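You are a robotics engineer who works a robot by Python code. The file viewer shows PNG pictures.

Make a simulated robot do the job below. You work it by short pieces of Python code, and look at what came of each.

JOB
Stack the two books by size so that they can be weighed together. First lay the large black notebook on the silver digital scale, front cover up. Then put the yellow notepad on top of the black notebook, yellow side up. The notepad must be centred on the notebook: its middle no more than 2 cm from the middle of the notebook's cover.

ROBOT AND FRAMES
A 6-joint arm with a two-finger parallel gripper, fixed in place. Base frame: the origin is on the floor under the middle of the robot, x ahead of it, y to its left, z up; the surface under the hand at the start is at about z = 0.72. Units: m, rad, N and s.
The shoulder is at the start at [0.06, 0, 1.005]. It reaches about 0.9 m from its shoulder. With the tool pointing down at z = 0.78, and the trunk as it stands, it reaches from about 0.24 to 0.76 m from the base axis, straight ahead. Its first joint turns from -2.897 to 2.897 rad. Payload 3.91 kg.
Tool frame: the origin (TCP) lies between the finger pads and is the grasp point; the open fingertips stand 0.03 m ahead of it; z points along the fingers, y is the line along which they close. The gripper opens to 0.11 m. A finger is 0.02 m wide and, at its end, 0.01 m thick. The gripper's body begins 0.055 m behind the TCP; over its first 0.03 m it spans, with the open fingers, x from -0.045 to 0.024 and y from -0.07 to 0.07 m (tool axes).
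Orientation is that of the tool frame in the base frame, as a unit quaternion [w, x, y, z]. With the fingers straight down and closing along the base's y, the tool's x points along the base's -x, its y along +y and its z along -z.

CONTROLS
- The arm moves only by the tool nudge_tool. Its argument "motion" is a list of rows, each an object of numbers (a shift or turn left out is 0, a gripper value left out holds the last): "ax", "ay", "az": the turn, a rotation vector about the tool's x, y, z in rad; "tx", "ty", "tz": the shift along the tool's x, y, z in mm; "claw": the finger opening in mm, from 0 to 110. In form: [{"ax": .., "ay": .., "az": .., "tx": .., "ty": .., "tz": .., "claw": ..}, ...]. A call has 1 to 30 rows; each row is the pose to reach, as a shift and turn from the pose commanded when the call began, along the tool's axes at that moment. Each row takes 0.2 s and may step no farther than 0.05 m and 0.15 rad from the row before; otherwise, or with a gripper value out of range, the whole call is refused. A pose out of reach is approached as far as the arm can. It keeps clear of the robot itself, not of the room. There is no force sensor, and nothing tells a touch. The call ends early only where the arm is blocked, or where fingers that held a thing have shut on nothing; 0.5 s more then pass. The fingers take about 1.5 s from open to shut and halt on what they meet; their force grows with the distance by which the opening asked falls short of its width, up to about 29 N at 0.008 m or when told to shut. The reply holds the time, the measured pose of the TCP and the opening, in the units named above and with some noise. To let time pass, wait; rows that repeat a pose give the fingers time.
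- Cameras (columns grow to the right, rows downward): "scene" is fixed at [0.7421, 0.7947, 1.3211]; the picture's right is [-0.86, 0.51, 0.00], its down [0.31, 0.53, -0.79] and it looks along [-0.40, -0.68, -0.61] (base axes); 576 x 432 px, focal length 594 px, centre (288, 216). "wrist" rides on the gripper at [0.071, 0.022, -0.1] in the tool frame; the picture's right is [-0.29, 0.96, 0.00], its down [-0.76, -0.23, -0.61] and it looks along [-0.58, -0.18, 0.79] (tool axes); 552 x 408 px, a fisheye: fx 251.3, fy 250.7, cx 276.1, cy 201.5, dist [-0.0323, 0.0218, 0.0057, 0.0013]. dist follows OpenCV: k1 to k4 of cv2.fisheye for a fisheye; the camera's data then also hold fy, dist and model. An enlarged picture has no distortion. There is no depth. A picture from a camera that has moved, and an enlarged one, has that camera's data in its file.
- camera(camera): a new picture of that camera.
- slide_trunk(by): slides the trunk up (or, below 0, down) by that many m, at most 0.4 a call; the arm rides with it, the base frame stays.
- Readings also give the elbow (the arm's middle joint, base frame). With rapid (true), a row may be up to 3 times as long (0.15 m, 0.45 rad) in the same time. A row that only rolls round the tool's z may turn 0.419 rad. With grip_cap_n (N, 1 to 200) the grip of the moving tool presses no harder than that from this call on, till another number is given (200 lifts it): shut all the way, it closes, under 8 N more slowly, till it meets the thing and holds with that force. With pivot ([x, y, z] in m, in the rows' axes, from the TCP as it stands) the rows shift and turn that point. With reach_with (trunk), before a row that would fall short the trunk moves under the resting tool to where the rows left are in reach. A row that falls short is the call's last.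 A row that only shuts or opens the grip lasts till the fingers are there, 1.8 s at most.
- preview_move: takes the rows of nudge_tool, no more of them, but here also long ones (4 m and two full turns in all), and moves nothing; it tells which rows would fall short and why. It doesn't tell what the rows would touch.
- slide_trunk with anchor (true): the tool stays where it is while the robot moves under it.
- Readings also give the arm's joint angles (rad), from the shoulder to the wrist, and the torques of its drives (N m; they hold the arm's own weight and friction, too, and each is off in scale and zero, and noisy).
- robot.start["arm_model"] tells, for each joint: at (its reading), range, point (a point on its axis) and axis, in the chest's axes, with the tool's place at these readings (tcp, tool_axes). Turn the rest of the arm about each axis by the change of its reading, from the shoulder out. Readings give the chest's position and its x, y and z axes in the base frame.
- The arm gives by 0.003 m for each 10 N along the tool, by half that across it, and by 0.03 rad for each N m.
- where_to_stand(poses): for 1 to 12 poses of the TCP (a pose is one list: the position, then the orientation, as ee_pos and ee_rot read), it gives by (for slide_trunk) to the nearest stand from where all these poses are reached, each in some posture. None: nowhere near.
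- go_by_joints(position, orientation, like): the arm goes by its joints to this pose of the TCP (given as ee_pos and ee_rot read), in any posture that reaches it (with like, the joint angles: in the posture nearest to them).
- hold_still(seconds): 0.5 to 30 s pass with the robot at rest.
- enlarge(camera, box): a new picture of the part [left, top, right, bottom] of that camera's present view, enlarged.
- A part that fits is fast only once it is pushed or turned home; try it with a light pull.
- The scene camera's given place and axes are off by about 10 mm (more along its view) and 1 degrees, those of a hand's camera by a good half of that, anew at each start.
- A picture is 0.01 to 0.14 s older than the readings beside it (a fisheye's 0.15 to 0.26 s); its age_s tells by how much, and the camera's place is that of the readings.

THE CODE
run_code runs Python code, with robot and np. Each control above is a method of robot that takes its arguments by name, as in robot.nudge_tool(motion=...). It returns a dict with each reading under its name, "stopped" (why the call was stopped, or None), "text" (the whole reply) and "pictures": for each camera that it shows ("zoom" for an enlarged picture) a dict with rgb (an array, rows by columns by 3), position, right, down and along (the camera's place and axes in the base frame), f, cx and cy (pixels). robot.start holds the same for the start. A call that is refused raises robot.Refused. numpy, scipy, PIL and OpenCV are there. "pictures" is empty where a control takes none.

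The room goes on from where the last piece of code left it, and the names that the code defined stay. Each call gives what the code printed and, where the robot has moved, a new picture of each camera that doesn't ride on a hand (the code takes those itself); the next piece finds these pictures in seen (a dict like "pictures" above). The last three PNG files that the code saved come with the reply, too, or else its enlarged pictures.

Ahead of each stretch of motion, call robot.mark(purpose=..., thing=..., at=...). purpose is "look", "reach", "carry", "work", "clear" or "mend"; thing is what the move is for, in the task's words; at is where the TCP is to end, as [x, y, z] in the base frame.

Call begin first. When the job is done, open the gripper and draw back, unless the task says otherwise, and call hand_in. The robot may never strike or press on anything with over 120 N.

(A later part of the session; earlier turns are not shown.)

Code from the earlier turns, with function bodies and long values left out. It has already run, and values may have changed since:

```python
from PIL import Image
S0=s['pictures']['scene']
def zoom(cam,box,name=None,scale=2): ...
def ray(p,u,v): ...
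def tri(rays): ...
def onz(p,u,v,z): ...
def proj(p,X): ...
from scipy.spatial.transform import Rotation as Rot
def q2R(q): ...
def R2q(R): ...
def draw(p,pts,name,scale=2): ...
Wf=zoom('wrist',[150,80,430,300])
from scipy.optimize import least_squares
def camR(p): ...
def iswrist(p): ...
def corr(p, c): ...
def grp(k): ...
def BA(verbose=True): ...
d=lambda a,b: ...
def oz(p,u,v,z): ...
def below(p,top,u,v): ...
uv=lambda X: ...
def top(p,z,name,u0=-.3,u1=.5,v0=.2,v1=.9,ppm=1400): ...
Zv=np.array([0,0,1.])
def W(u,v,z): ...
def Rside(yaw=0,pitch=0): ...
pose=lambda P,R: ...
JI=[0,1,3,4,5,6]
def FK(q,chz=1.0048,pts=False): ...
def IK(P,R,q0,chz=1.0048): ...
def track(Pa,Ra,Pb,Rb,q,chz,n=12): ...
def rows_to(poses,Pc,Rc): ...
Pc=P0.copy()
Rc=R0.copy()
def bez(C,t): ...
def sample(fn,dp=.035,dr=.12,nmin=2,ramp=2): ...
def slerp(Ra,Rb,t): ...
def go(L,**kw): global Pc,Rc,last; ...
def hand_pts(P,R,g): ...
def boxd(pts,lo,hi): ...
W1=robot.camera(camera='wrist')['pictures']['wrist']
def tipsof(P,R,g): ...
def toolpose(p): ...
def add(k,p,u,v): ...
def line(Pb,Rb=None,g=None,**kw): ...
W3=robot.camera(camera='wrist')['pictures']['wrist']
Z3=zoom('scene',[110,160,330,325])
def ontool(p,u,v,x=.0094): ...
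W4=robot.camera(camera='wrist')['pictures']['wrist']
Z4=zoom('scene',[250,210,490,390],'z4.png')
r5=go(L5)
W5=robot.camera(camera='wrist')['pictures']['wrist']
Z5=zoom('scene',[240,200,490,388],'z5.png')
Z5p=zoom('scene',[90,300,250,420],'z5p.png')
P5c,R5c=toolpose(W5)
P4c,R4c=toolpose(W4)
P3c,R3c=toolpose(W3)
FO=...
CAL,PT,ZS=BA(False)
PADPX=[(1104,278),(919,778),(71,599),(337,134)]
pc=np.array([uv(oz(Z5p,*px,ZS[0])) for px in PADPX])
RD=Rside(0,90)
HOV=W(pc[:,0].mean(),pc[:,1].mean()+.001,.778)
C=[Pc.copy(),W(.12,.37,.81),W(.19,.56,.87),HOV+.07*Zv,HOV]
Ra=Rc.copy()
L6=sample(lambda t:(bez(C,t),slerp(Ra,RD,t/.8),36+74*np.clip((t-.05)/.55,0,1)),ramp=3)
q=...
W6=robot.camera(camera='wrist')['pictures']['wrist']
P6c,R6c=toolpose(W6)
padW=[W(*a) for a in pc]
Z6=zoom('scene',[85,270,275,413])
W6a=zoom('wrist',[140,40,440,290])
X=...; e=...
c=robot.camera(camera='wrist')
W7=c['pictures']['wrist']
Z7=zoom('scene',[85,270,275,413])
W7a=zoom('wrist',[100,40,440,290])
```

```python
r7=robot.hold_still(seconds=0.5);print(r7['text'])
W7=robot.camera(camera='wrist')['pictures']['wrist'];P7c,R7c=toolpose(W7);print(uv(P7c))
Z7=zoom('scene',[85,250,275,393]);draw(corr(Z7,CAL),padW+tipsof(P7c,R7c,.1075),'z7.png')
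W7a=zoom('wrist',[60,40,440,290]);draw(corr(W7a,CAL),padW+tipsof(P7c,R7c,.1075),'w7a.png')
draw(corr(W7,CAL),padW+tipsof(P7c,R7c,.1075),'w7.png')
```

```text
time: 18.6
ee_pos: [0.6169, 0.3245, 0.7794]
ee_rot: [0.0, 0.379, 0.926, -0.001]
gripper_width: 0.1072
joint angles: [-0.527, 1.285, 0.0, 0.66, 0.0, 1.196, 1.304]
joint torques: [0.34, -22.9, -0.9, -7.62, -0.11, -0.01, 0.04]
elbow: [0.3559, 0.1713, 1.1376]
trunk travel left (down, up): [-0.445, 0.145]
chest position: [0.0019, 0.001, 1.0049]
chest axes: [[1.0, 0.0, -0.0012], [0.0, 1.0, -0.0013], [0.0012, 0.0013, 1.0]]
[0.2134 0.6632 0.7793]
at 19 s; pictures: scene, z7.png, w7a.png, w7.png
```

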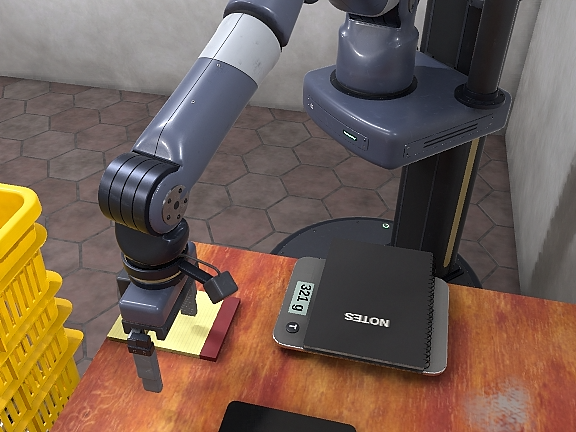

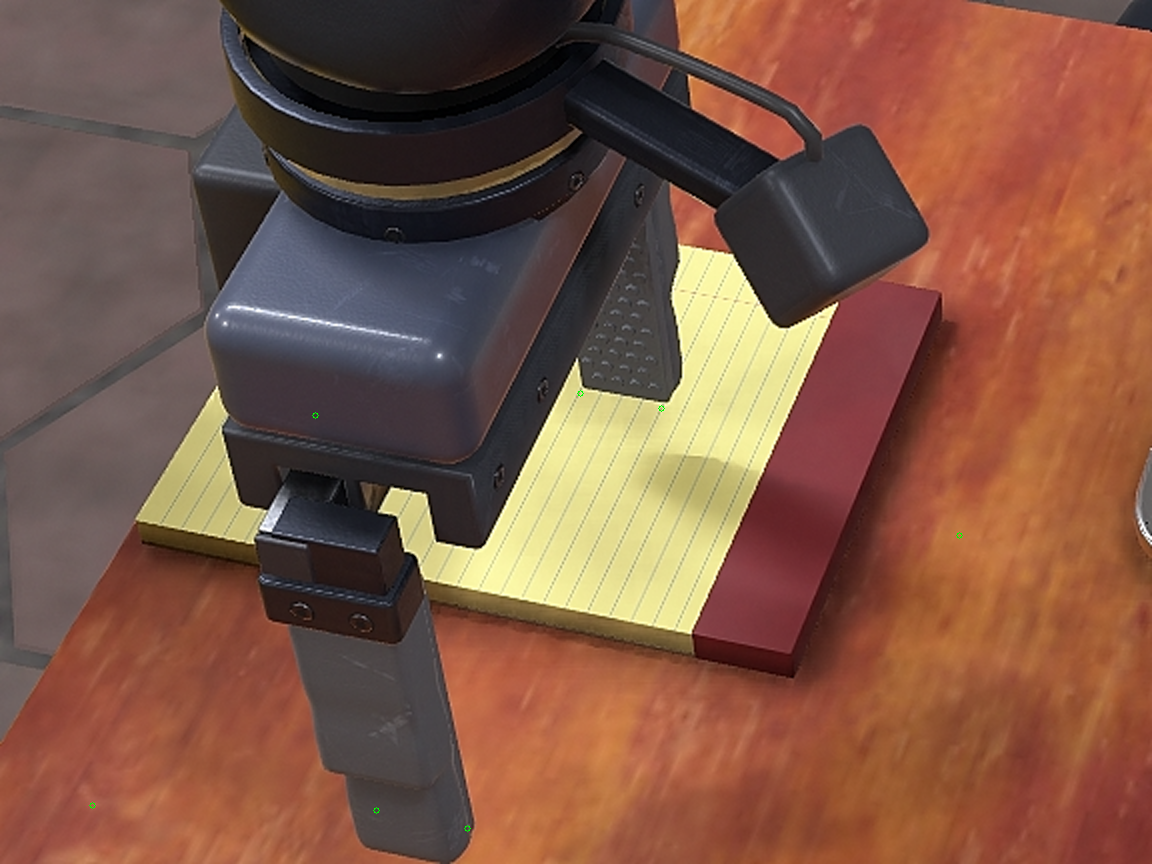

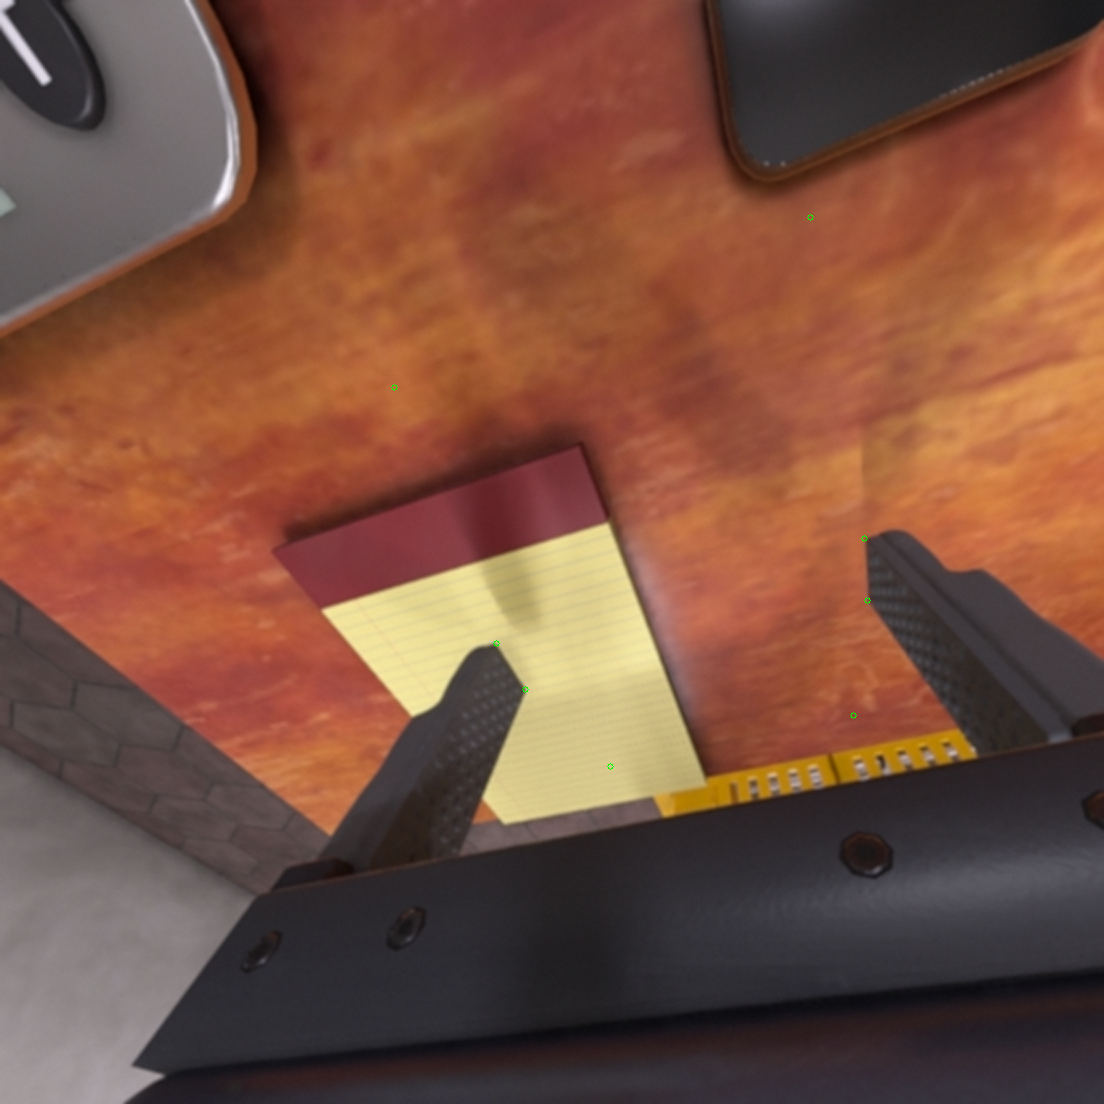

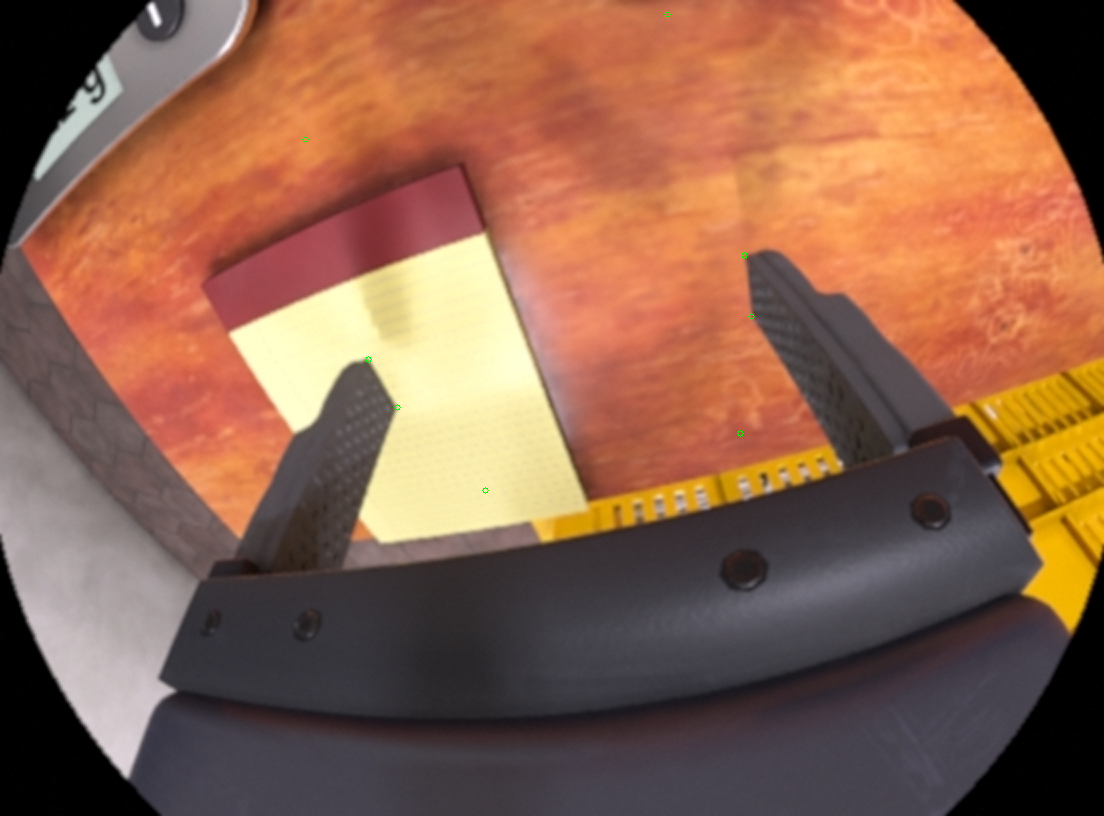

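```python
NEW=(('red_near',(941,292),(273,549)),('red_far',(792,654),(580,446)),('ry_far',(693,634),(608,522)),('y_far',(136,521),(708,790)))
for nm,a,b in NEW:
    print(nm,'scene on plane',uv(oz(Z7,*a,ZS[0])),'wrist on plane',uv(oz(W7a,*b,ZS[0])))
    add('pad_2'+nm,Z7,*a);add('pad_2'+nm,W7a,*b)
FO+=[(Z7,582/2,387/2,P7c,R7c,-1,-.0542),(Z7,668/2,402/2,P7c,R7c,1,-.0542)]
CAL,PT,ZS=BA(True)
for nm,a,b in NEW: print(nm,uv(PT['pad_2'+nm]))
wp={k:uv(oz(W7a,*b,ZS[0])) for k,b in dict(rn=(273,549),rf=(580,446),ryn=(322,609),ryf=(608,522),yn=(503,825),yf=(708,790)).items()}
for k in wp:print(k,wp[k])
print('pad bottom',uv(below(Z7,PT['pad_2red_far'],794,677)),uv(below(Z7,PT['pad_2y_far'],142,543)))
for px,x in (((226,652),.0094),((270,720),-.0094),((762,499),.0094),((766,588),-.0094)): print(ontool(W6a,*px,x))
for px,x in (((171,535),.0094),((223,614),-.0094),((822,351),.0094),((828,457),-.0094)): print(ontool(Wf,*px,x))
```

```text
red_near scene on plane [0.1625 0.5443 0.7281] wrist on plane [0.1634 0.548  0.7281]
red_far scene on plane [0.1637 0.6489 0.7281] wrist on plane [0.1652 0.6508 0.7281]
ry_far scene on plane [0.1852 0.6487 0.7281] wrist on plane [0.1865 0.6504 0.7281]
y_far scene on plane [0.3106 0.6471 0.7281] wrist on plane [0.3143 0.648  0.7281]
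pad_red_near [0.5278 0.3404 0.7282] [ 0.5 -0.2  0.   1.6]
pad_red_far [0.602  0.4145 0.7282] [-0.  -0.3  0.6  0.4]
pad_ry_near [0.5435 0.3251 0.7282] [ 0.3 -0.1 -0.   0.8]
pad_ry_far [0.6176 0.3995 0.7283] [-0.1 -0.1  0.3 -0.2]
pad_y_near [0.6329 0.2374 0.7285] [ 0.   0.7 -1.2 -0.3]
disp1 [0.4176 0.298  0.7389] [ 0.4  0.2 -0.3  0.4]
disp2 [0.401  0.3145 0.7389] [-0.3  0.2 -0.1 -0.4]
disp3 [0.4431 0.3568 0.7388] [-0.2 -0.2  0.3 -0.2]
disp4 [0.4601 0.34   0.7389] [ 0.2  0.2 -0.4  0.2]
T [0.469  0.366  0.7408] [ 0.4 -0.1 -0.1  0.3 -0.1  0.4]
nb_sp_out [0.4103 0.1625 0.732 ] [-0.5  0.4  0.1  0.2 -0.1 -0.3]
nb_sp_in [0.5568 0.3106 0.7319] [-0.  -0.4  0.6  0.2]
nb_open_in [0.6622 0.2066 0.7321] [ 0.2  0.3 -0.4 -0.2  0.1  0.4]
H [0.2922 0.4372 0.7388] [-0.7 -0.1  0.3 -0.2]
nb_open_out [0.5144 0.0579 0.732 ] [0.5 0.2 0.3 0.3]
pad_2red_near [0.499  0.2771 0.7282] [-0.9  2.1 -1.2  0.4]
pad_2red_far [0.5727 0.35   0.7283] [-0.7  0.4 -0.5 -0.2]
pad_2ry_far [0.5877 0.3347 0.7283] [-0.2  0.2 -0.2 -0.1]
pad_2y_far [0.6764 0.245  0.7285] [-1.  -0.4 -0.5 -2.3]
finger [ 0.3 -0.1]
finger [ 0.5 -0.4]
finger [ 0.1 -1.2]
finger [1.6 0.5]
finger [ 1.2 -0.6]
finger [-0.6  1. ]
finger [-0.2 -0.6]
finger [0.9 0.3]
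finger [ 0.2 -0.1]
finger [1.1 0.2]
finger [ 0.5 -0.7]
finger [-1.1  0. ]
finger [ 1.1 -0.1]
finger [-0.5  0. ]
finger [ 0.2 -2.9]
finger [-0.6  0.3]
finger [-1.1  0.1]
finger [ 0.2 -0.5]
finger [ 0.2 -0.9]
finger [0.8 0.2]
finger [0.4 0.3]
cal [-0.0049 -0.0067 -0.0049 -0.0141  0.019   0.005  -0.0011 -0.0015  0.0141 -0.0061 -0.0032  0.0046  0.0294  0.0095  0.7283  0.7389  0.732   0.72  ]
sd [0.0021 0.0026 0.0012 0.0029 0.0024 0.0016 0.0004 0.0005 0.0005 0.0019 0.0023 0.0022 0.0006 0.0002 0.0008 0.0008 0.0004 0.05  ]
red_near [0.1631 0.547  0.7282]
red_far [0.1649 0.6506 0.7283]
ry_far [0.1863 0.6502 0.7283]
y_far [0.3125 0.648  0.7285]
rn [0.1631 0.5477 0.7283]
rf [0.1651 0.6507 0.7283]
ryn [0.1847 0.5466 0.7283]
ryf [0.1864 0.6502 0.7283]
yn [0.3105 0.5429 0.7283]
yf [0.315  0.6477 0.7283]
pad bottom [0.1647 0.6505 0.721 ] [0.3121 0.6478 0.7208]
[ 0.0094 -0.0544  0.0294]
[-0.0094 -0.0542  0.0291]
[0.0094 0.0544 0.0295]
[-0.0094  0.0545  0.0301]
[ 0.0094 -0.0551  0.0292]
[-0.0094 -0.0553  0.0297]
[0.0094 0.0552 0.0288]
[-0.0094  0.0556  0.0295]
at 19 s; pictures: none, as the robot has not moved
```

```python
RP=Rside(-.85,90)
HOV2=W(.2373,.5972,.7645)
robot.mark(purpose='reach',thing='yellow notepad',at=[float(a) for a in W(.238,.5968,.752)])
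C=[Pc.copy(),W(.23,.615,.782),HOV2+.012*Zv,HOV2];Ra=Rc.copy()
L8=sample(lambda t:(bez(C,t),slerp(Ra,RP,t),110),dp=.025)
L8[0]=(L8[0][0],L8[0][1],103)
r8=go(L8)
W8=robot.camera(camera='wrist')['pictures']['wrist'];P8c,R8c=toolpose(W8);print(uv(P8c),Rot.from_matrix(RP.T@R8c).as_rotvec())
pp=[PT['pad_2'+n[0]] for n in NEW]
Z8=zoom('scene',[95,260,265,388]);draw(corr(Z8,CAL),pp+tipsof(P8c,R8c,.1105),'z8.png')
W8a=zoom('wrist',[120,20,440,290]);draw(corr(W8a,CAL),pp+tipsof(P8c,R8c,.1105),'w8a.png')
```

```text
time: 20.3
ee_pos: [0.5869, 0.2606, 0.7661]
ee_rot: [-0.001, 0.386, 0.922, -0.002]
gripper_width: 0.11
joint angles: [-0.459, 1.154, 0.0, 0.993, 0.0, 0.997, 1.253]
joint torques: [0.81, -20.01, -0.98, -7.03, -0.11, 0.12, 0.0]
elbow: [0.3482, 0.1411, 1.1768]
joints allow a turn about the tool's z of: [1.745, -4.189]
trunk travel left (down, up): [-0.445, 0.145]
chest position: [0.0018, 0.0009, 1.0049]
chest axes: [[1.0, 0.0, -0.0011], [0.0, 1.0, -0.0011], [0.0011, 0.0011, 1.0]]
stopped None
uvz [0.2376 0.5966 0.7661] err [ 0.0003 -0.0006  0.0016] rot err(tool) [0.0045 0.0003 0.0042]
[0.2387 0.5959 0.7666] [ 0.0044 -0.0013  0.0048]
at 20 s; pictures: scene, z8.png, w8a.png
```

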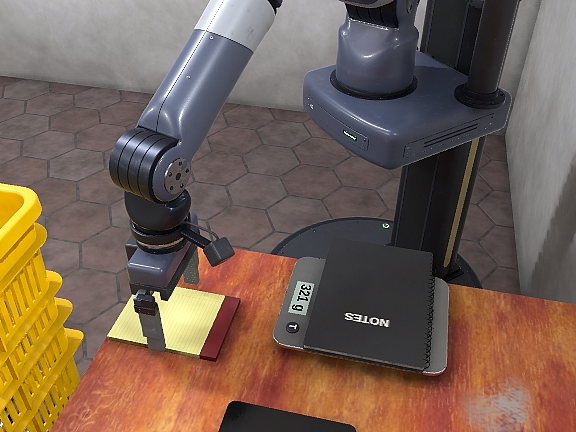

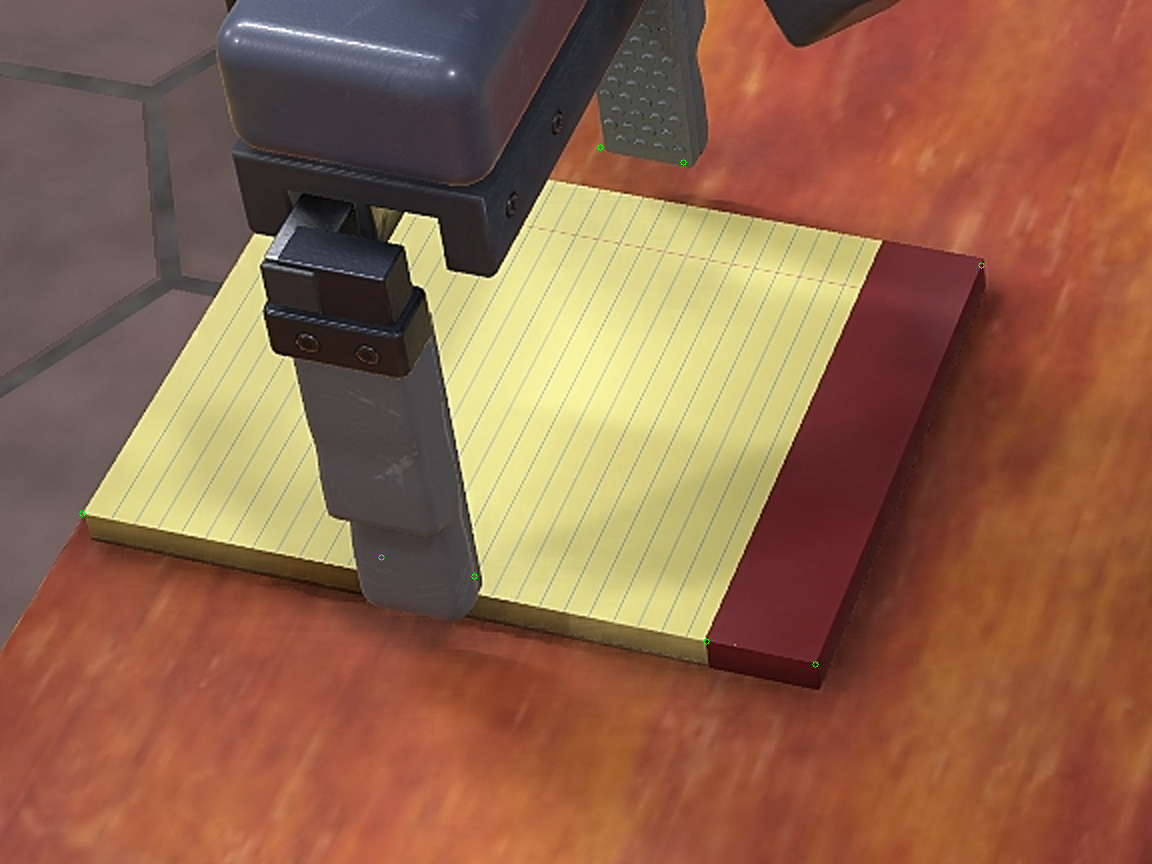

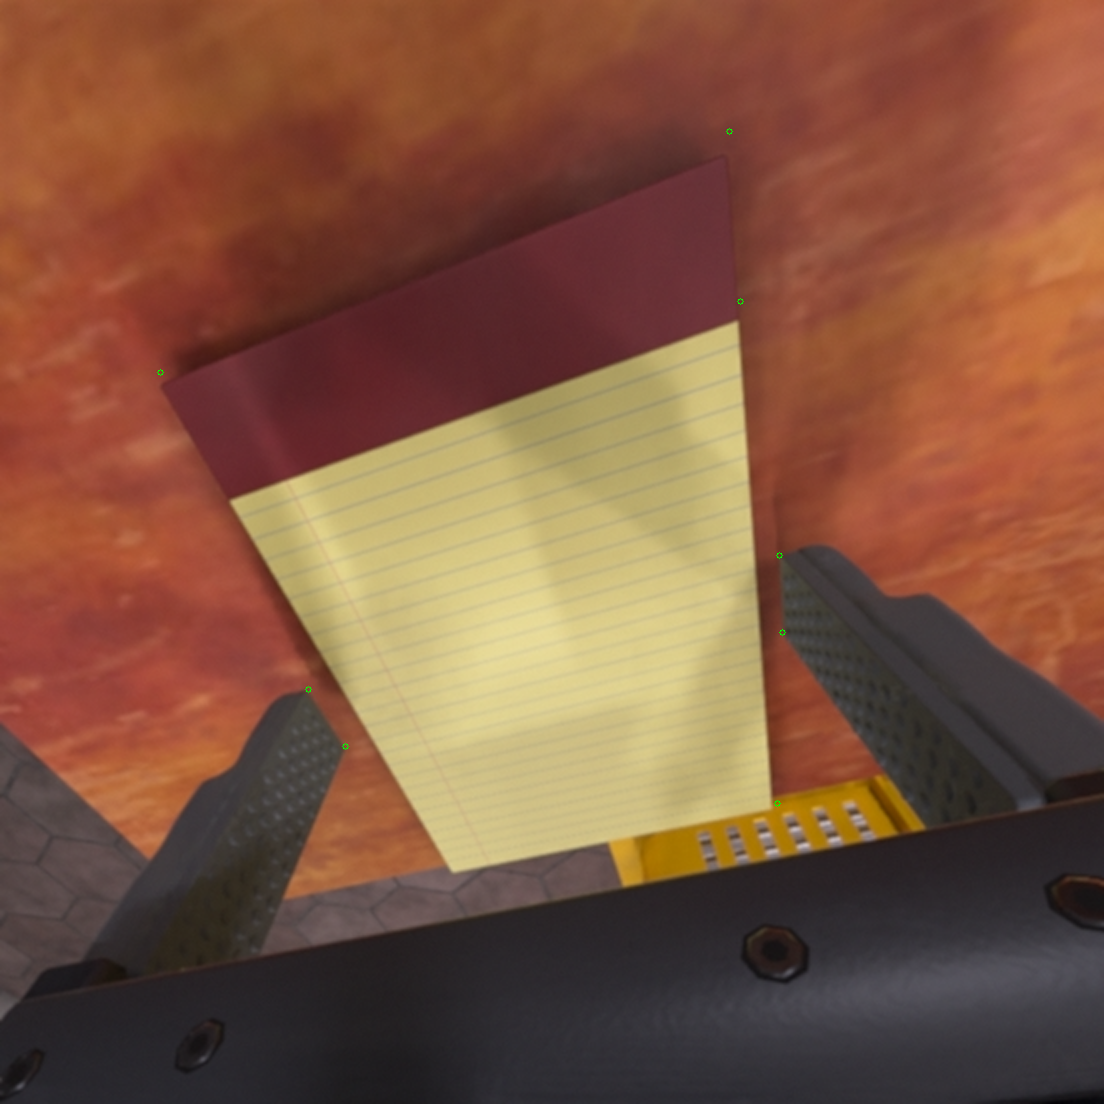

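```python
def fitpad(p,obs,w=.1044,l=.1472):
    q=corr(p,CAL)
    def f(x):
        R=Rot.from_rotvec(x[3:]).as_matrix()
        return np.ravel([proj(q,W(*(x[:3]+R@np.array([a if abs(a)<1 else a*l/2,b*w/2,0]))))-np.array(px)/2 for (a,b),px in obs])
    o=least_squares(f,[.238,.597,.728,0,0,0],x_scale=.01);return o.x,np.abs(o.fun).max()
ry=-.1472/2+.0216
print(fitpad(W8a,[((-1,-1),(162,384)),((-1,1),(727,153)),((ry,-1),(230,500)),((ry,1),(738,320)),((1,-1),(453,873)),((1,1),(772,809))]))
print(fitpad(W7a,[((-1,-1),(273,549)),((-1,1),(580,446)),((ry,-1),(322,609)),((ry,1),(608,522)),((1,-1),(503,825)),((1,1),(708,790))]))
tz=P8c[2]-.0294
print('scene tips',[uv(oz(Z8,*px,tz)) for px in((603,151),(690,166),(482,583))])
print('scene pad',[uv(oz(Z8,*px,ZS[0])) for px in((984,259),(818,662),(82,512),(553,181),(630,195),(420,583))])
print('tcp',uv(P8c),'tip centre',uv(P8c+.0294*R8c[:,2]))
```

```text
(array([ 0.2396,  0.5961,  0.7283,  0.0035, -0.0031, -0.0243]), np.float64(0.34478957995003157))
(array([ 0.2377,  0.5972,  0.7286,  0.0117, -0.0151, -0.0174]), np.float64(0.42754343137539763))
scene tips [array([0.2457, 0.5417, 0.7372]), array([0.2267, 0.5418, 0.7372]), array([0.2281, 0.6531, 0.7372])]
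scene pad [array([0.163 , 0.5454, 0.7283]), array([0.1646, 0.65  , 0.7283]), array([0.3127, 0.6476, 0.7283]), array([0.2567, 0.5441, 0.7283]), array([0.2397, 0.5444, 0.7283]), array([0.2432, 0.6492, 0.7283])]
tcp [0.2387 0.5959 0.7666] tip centre [0.2388 0.5958 0.7372]
at 20 s; pictures: none, as the robot has not moved
```

```python
GP=W(.238,.5972,.7502)
L9=line(GP,g=110,dp=.008)+[(GP,RP,110),(GP,RP,90)]
r9=go(L9)
W9=robot.camera(camera='wrist')['pictures']['wrist'];P9c,R9c=toolpose(W9);print(uv(P9c),Rot.from_matrix(RP.T@R9c).as_rotvec())
Z9=zoom('scene',[95,260,265,388],'z9.png')
W9a=zoom('wrist',[120,20,440,290],'w9a.png')
Z9n=zoom('scene',[265,225,475,383],'z9n.png')
```

```text
time: 21.8
ee_pos: [0.5878, 0.2589, 0.7504]
ee_rot: [-0.001, 0.386, 0.922, -0.001]
gripper_width: 0.1042
joint angles: [-0.456, 1.182, 0.0, 0.984, 0.002, 0.974, 1.248]
joint torques: [0.1, -20.88, -1.12, -7.14, -0.1, 0.07, 0.03]
elbow: [0.3515, 0.1414, 1.1678]
joints allow a turn about the tool's z of: [1.745, -4.189]
trunk travel left (down, up): [-0.445, 0.145]
chest position: [0.0019, 0.0009, 1.0049]
chest axes: [[1.0, 0.0, -0.0012], [0.0, 1.0, -0.0012], [0.0012, 0.0012, 1.0]]
stopped None
uvz [0.2394 0.596  0.7504] err [ 0.0014 -0.0012  0.0002] rot err(tool) [0.0026 0.0011 0.0042]
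[0.239  0.5974 0.7509] [ 0.0019 -0.0014  0.0023]
at 22 s; pictures: scene, z9.png, w9a.png, z9n.png
```

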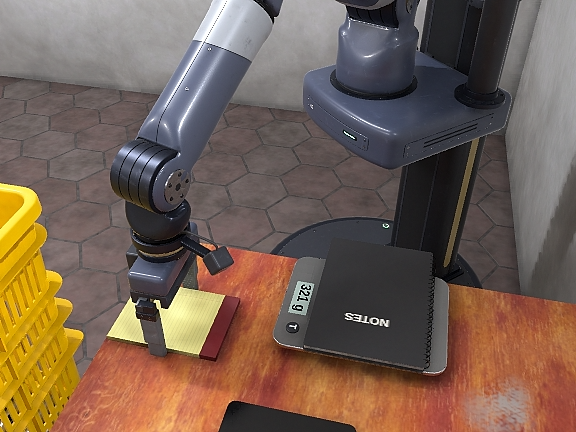

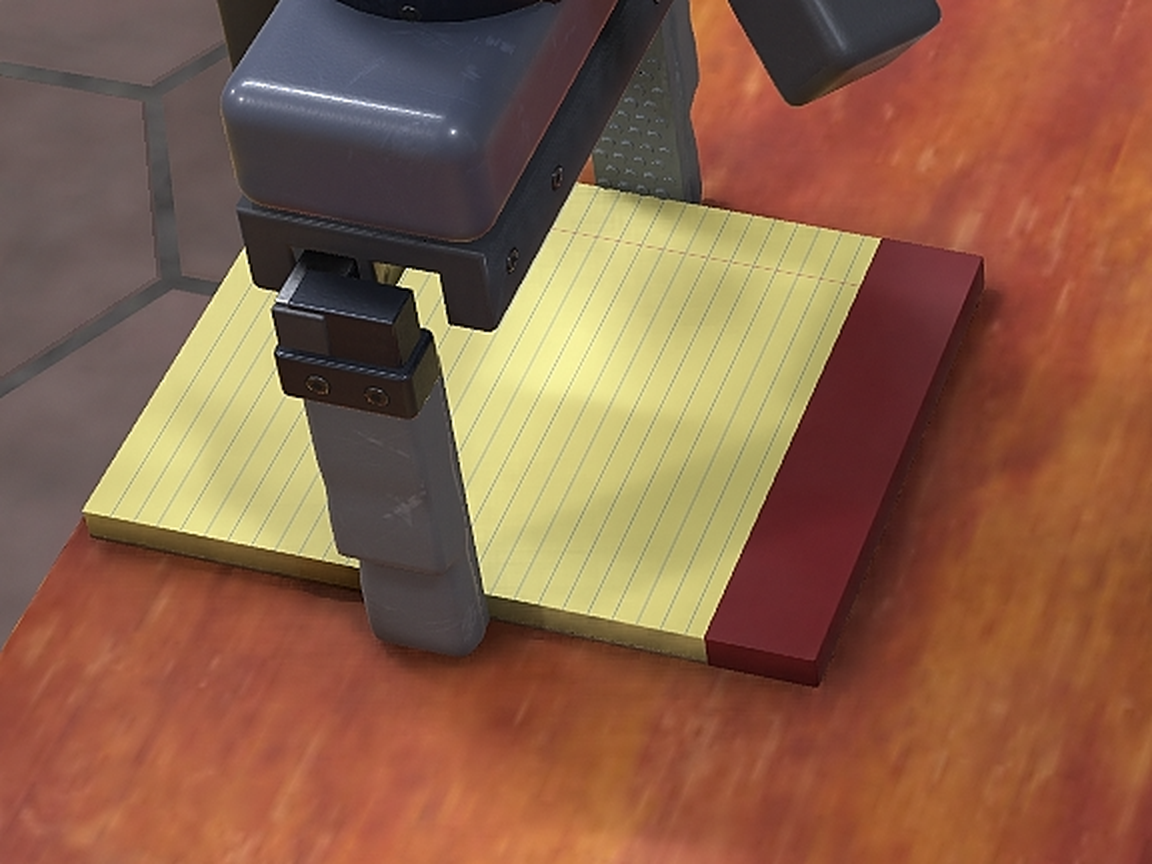

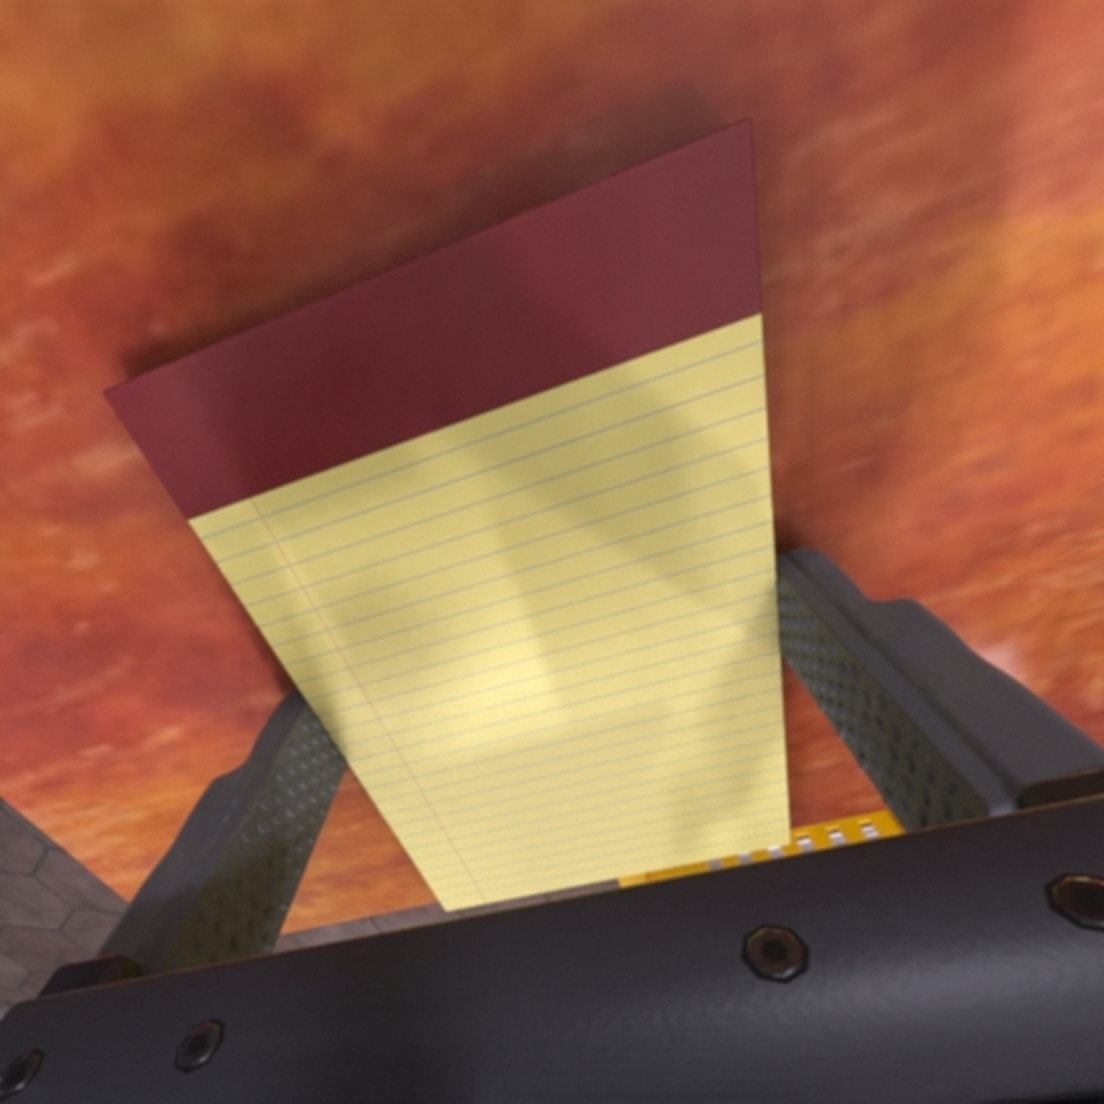

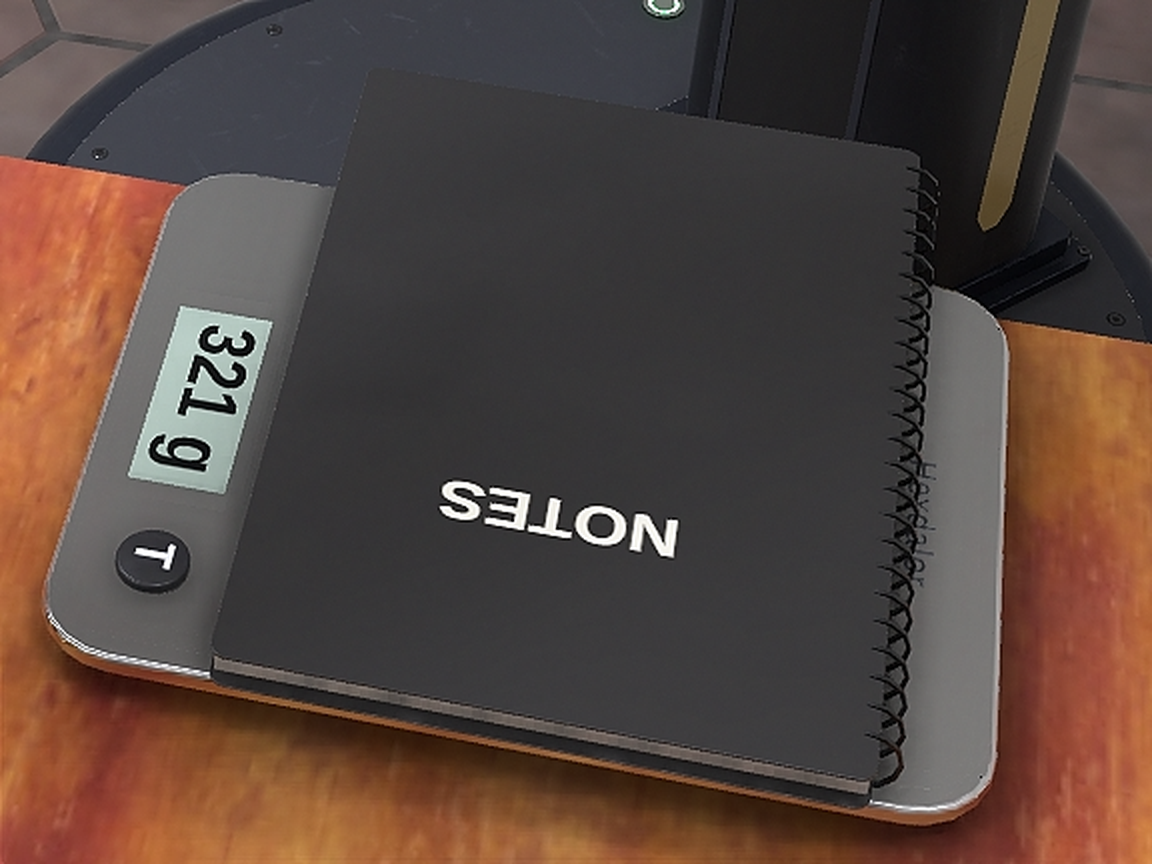

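```python
ZN=.7508
nc=np.array([uv(oz(Z9n,*px,ZN)) for px in((368,64),(921,150),(871,781),(207,654))]);print(nc,nc.mean(0))
NC=nc.mean(0)
e1=(nc[3]-nc[0])+(nc[2]-nc[1]);ny=np.degrees(np.arctan2(-e1[0],e1[1]));print(ny)
RQ=Rside(90+ny,90)
zq=.7502+(ZN-.7207)
TQ=W(NC[0],NC[1],zq);HQ=TQ+.008*Zv
C=[Pc.copy(),Pc+.075*Zv,W(.17,.58,.85),HQ+.06*Zv,HQ+.03*Zv,HQ];Ra=Rc.copy()
def sm(x): x=np.clip(x,0,1);return x*x*(3-2*x)
L10=sample(lambda t:(bez(C,t),slerp(Ra,RQ,sm((t-.08)/.75)),90),dp=.028,ramp=3)
q=np.array(r9['joint angles'])
for P,R,g in L10:
    pts=np.array([uv(P+R@np.array([x,y,.031])) for x in np.linspace(-.074,.074,7) for y in(-.052,0,.052)]);q,e=IK(P,R,q)
    print(uv(P),round(boxd(pts,(-.115,.414,.7),(.101,.625,.751)),3),np.round(q[JI],2))
print(robot.preview_move(motion=rows_to(L10+[(TQ,RQ,90),(TQ+.12*Zv,RQ,110)],Pc,Rc))['text'])
```

```text
[[ 0.0576  0.4137  0.7508]
 [-0.0914  0.4153  0.7508]
 [-0.0869  0.6252  0.7508]
 [ 0.0603  0.6232  0.7508]] [-0.0151  0.5193  0.7508]
-0.9749868058398202
[0.2378 0.5971 0.7571] 0.062 [-0.46  1.18  0.98  0.    0.98  1.25]
[0.2356 0.5966 0.7706] 0.06 [-0.46  1.15  0.99  0.    1.    1.25]
[0.2272 0.5942 0.7892] 0.053 [-0.48  1.1   1.02  0.    1.02  1.25]
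[0.2084 0.5889 0.8075] 0.039 [-0.5   1.05  1.07  0.    1.02  1.18]
[0.1899 0.5834 0.8177] 0.036 [-0.53  1.    1.12  0.    1.01  1.09]
[0.1723 0.5781 0.8241] 0.042 [-0.56  0.97  1.17  0.    1.    1.  ]
[0.1551 0.5729 0.8286] 0.047 [-0.59  0.94  1.21  0.    0.99  0.91]
[0.1382 0.5678 0.8318] 0.05 [-0.62  0.92  1.24  0.    0.98  0.82]
[0.1214 0.5626 0.8339] 0.052 [-0.65  0.9   1.27  0.    0.97  0.74]
[0.1048 0.5575 0.8351] 0.053 [-0.68  0.88  1.31  0.    0.95  0.65]
[0.0883 0.5523 0.8356] 0.054 [-0.71  0.87  1.33  0.    0.94  0.56]
[0.0719 0.5472 0.8353] 0.053 [-0.74  0.86  1.36  0.    0.93  0.47]
[0.0555 0.542  0.8341] 0.052 [-0.77  0.85  1.38  0.    0.91  0.39]
[0.0391 0.5368 0.8319] 0.05 [-0.81  0.84  1.41  0.    0.9   0.3 ]
[0.0223 0.5314 0.8283] 0.046 [-0.84  0.84  1.43  0.    0.88  0.22]
[0.0037 0.5254 0.8212] 0.039 [-0.88  0.84  1.45  0.    0.85  0.14]
[-0.0112  0.5206  0.8082] 0.026 [-0.91  0.86  1.46 -0.    0.82  0.13]
[-0.0149  0.5194  0.7952] 0.013 [-0.92  0.89  1.47 -0.    0.79  0.14]
[-0.0151  0.5193  0.7883] 0.006 [-0.92  0.9   1.46 -0.    0.78  0.14]
every row is in reach
at 22 s; pictures: scene
```

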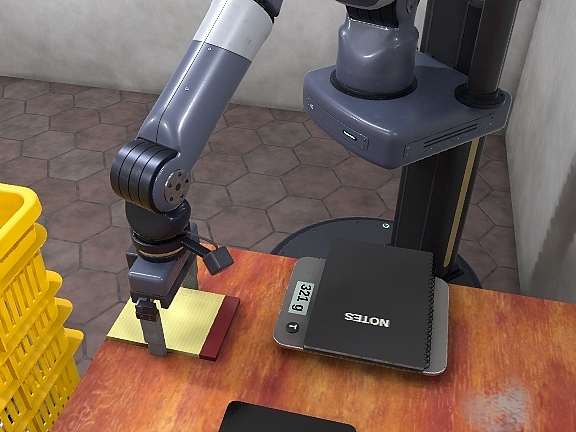

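```python
TQ=W(-.0168,.5198,zq);HQ=TQ+.008*Zv
C=[Pc.copy(),Pc+.075*Zv,W(.17,.58,.85),HQ+.06*Zv,HQ+.03*Zv,HQ];Ra=Rc.copy()
L10=sample(lambda t:(bez(C,t),slerp(Ra,RQ,sm((t-.08)/.75)),90),dp=.028,ramp=3)
robot.mark(purpose='carry',thing='yellow notepad',at=[float(a) for a in TQ])
r10=go(L10)
W10=robot.camera(camera='wrist')['pictures']['wrist'];P10c,R10c=toolpose(W10);print(uv(P10c),Rot.from_matrix(RQ.T@R10c).as_rotvec())
Z10=zoom('scene',[265,225,475,383],'z10.png')
W10a=zoom('wrist',[120,20,440,290],'w10a.png')
```

```text
time: 26.2
ee_pos: [0.3504, 0.3828, 0.7891]
ee_rot: [0.001, -0.379, 0.925, 0.002]
gripper_width: 0.1041
joint angles: [-0.92, 0.892, 0.0, 1.477, 0.003, 0.768, 0.14]
joint torques: [-0.04, -16.89, -1.05, -5.53, -0.19, 0.0, 0.08]
elbow: [0.2202, 0.2072, 1.2577]
joints allow a turn about the tool's z of: [2.793, -3.142]
trunk travel left (down, up): [-0.445, 0.145]
chest position: [0.0005, 0.0014, 1.0047]
chest axes: [[1.0, 0.0, -0.0005], [0.0, 1.0, -0.0015], [0.0005, 0.0015, 1.0]]
stopped None
uvz [-0.017   0.5187  0.7891] err [-0.0002 -0.0011  0.0008] rot err(tool) [-0.0029 -0.0034  0.0021]
[-0.0156  0.5191  0.79  ] [-0.0012 -0.004   0.003 ]
at 26 s; pictures: scene, z10.png, w10a.png
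```

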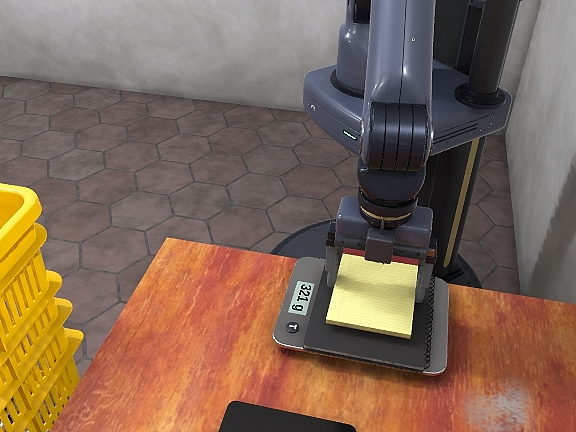

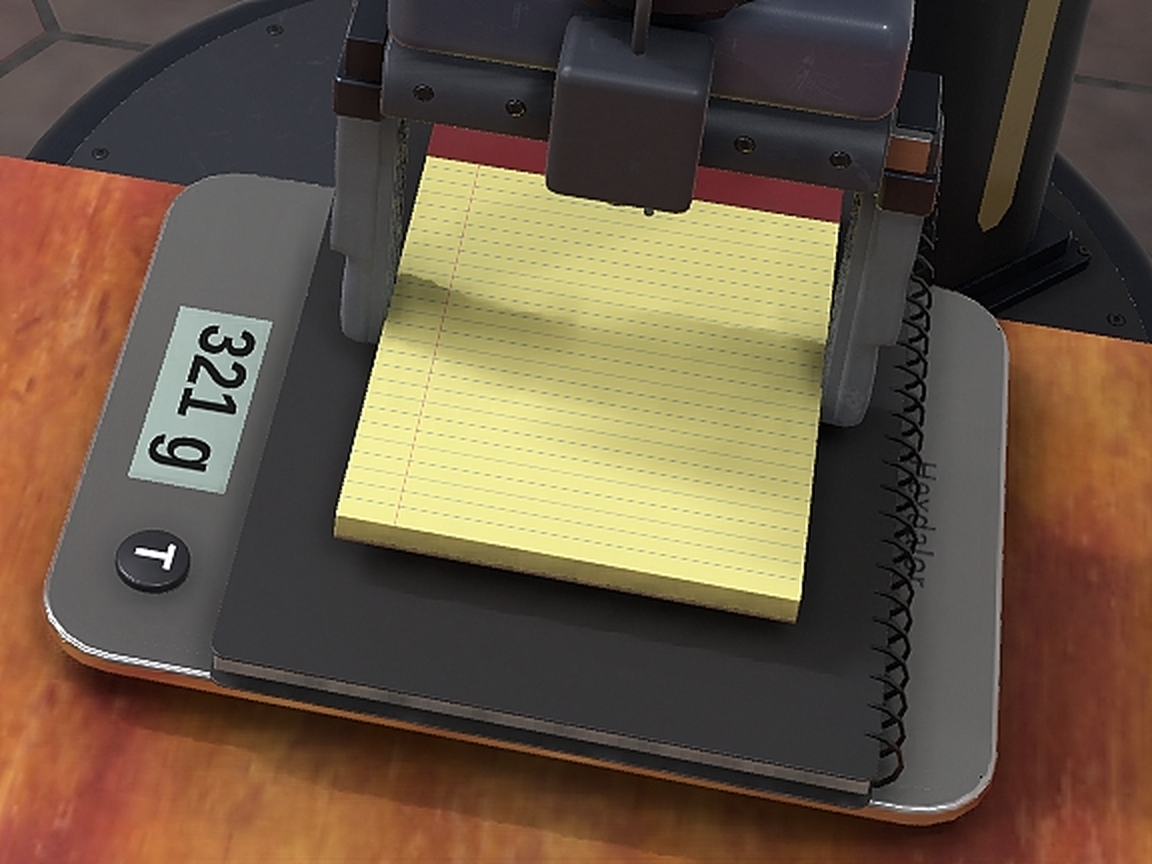

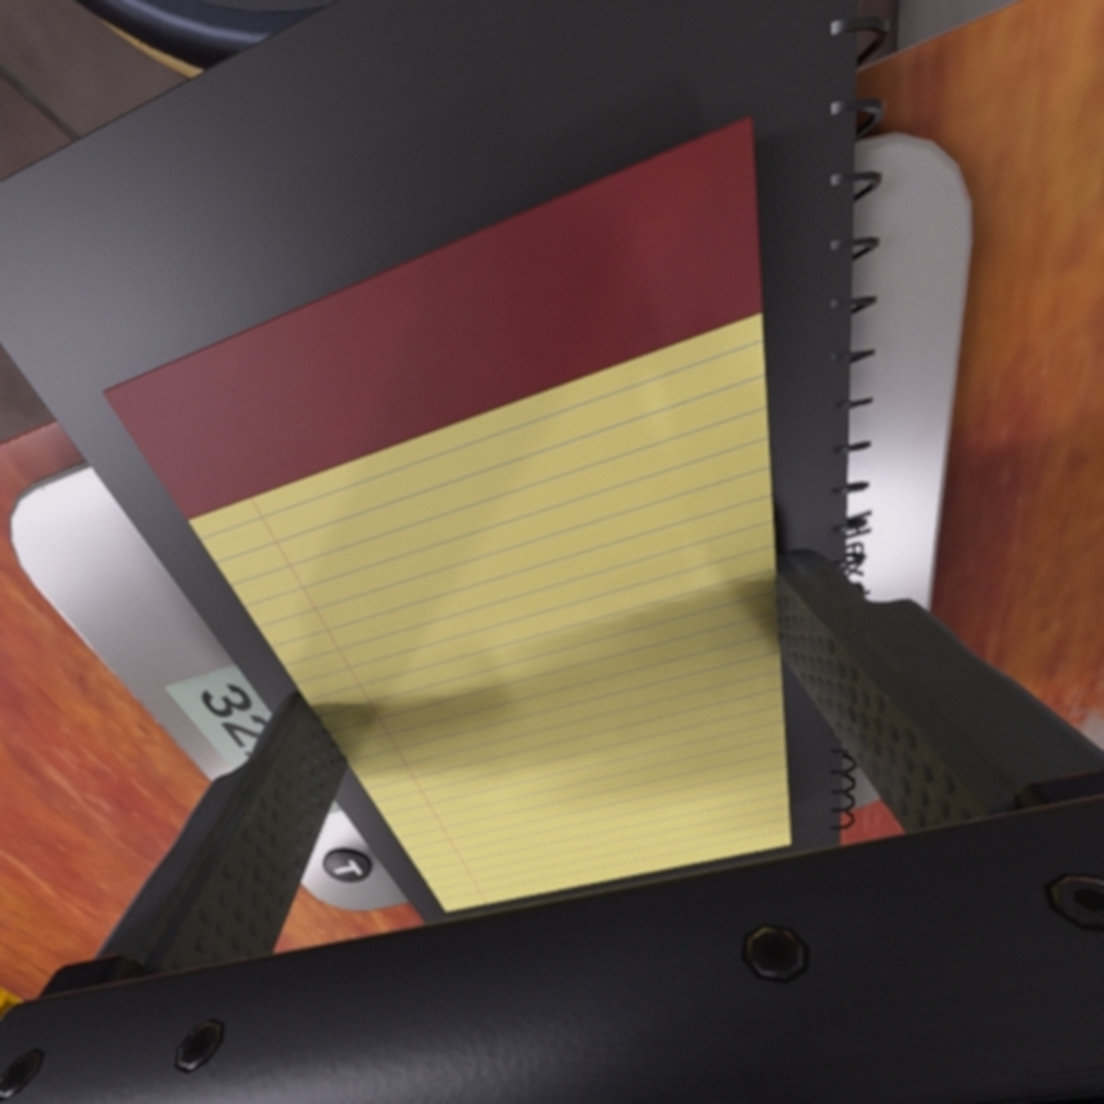

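```python
zp=ZS[0]+P10c[2]-P9c[2]
pp=np.array([uv(oz(Z10,*px,zp)) for px in((427,156),(840,222),(800,599),(336,515))]);print(pp,pp.mean(0)-[0,.0108,0],NC)
r11=go(line(TQ-.0003*Zv,g=90,dp=.008))
W11=robot.camera(camera='wrist')['pictures']['wrist'];print(uv(toolpose(W11)[0]))
Z11=zoom('scene',[265,225,475,383],'z11.png')
```

```text
[[ 0.0348  0.4655  0.7673]
 [-0.0703  0.4666  0.7673]
 [-0.0675  0.592   0.7673]
 [ 0.0372  0.5908  0.7673]] [-0.0164  0.5179  0.7673] [-0.0151  0.5193  0.7508]
time: 27.4
ee_pos: [0.3511, 0.3815, 0.7813]
ee_rot: [-0.001, -0.378, 0.926, 0.001]
gripper_width: 0.1041
joint angles: [-0.92, 0.913, 0.0, 1.471, 0.002, 0.757, 0.141]
joint torques: [-0.5, -16.91, -1.15, -5.27, -0.14, -0.3, 0.05]
elbow: [0.2249, 0.2134, 1.2515]
joints allow a turn about the tool's z of: [2.793, -3.142]
trunk travel left (down, up): [-0.445, 0.145]
chest position: [0.0005, 0.0013, 1.0047]
chest axes: [[1.0, 0.0, -0.0005], [0.0, 1.0, -0.0014], [0.0005, 0.0014, 1.0]]
stopped None
uvz [-0.0156  0.5182  0.7813] err [ 0.0012 -0.0016  0.0013] rot err(tool) [-0.0026  0.0011  0.0047]
[-0.0161  0.5194  0.782 ]
at 27 s; pictures: scene, z11.png
```

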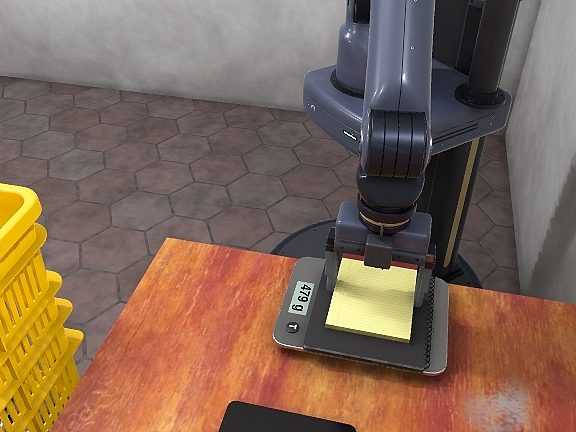

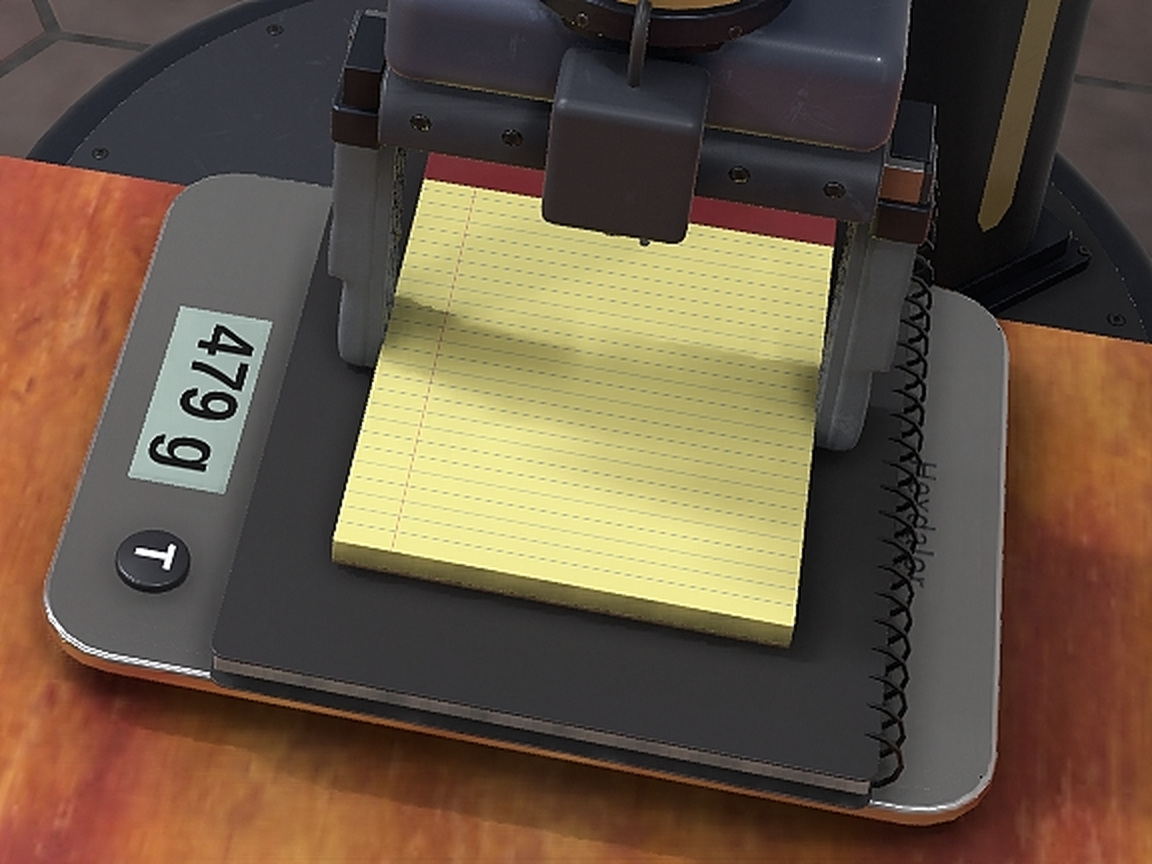

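```python
UP=Pc+.14*Zv
robot.mark(purpose='clear',thing='yellow notepad',at=[float(a) for a in UP])
r12=go([(Pc.copy(),Rc.copy(),110)]+line(UP,g=110,dp=.035,ramp=3))
W12=robot.camera(camera='wrist')['pictures']['wrist']
Z12=zoom('scene',[265,225,475,383],'z12.png')
Image.fromarray(W12['rgb']).resize((1104,816),Image.LANCZOS).save('w12.png')
```

```text
time: 30.3
ee_pos: [0.3508, 0.3826, 0.9197]
ee_rot: [-0.001, -0.378, 0.926, 0.001]
gripper_width: 0.1101
joint angles: [-0.92, 0.651, 0.0, 1.414, 0.002, 1.073, 0.141]
joint torques: [0.53, -14.71, -1.15, -6.73, -0.07, -0.02, -0.03]
elbow: [0.1797, 0.1567, 1.3135]
joints allow a turn about the tool's z of: [2.793, -3.142]
trunk travel left (down, up): [-0.445, 0.145]
chest position: [0.0004, 0.0013, 1.0047]
chest axes: [[1.0, 0.0, -0.0004], [0.0, 1.0, -0.0014], [0.0004, 0.0014, 1.0]]
stopped None
uvz [-0.0166  0.5188  0.9197] err [ 0.0002 -0.001  -0.0003] rot err(tool) [-0.0026  0.0011  0.0047]
at 30 s; pictures: scene, z12.png, w12.png
```

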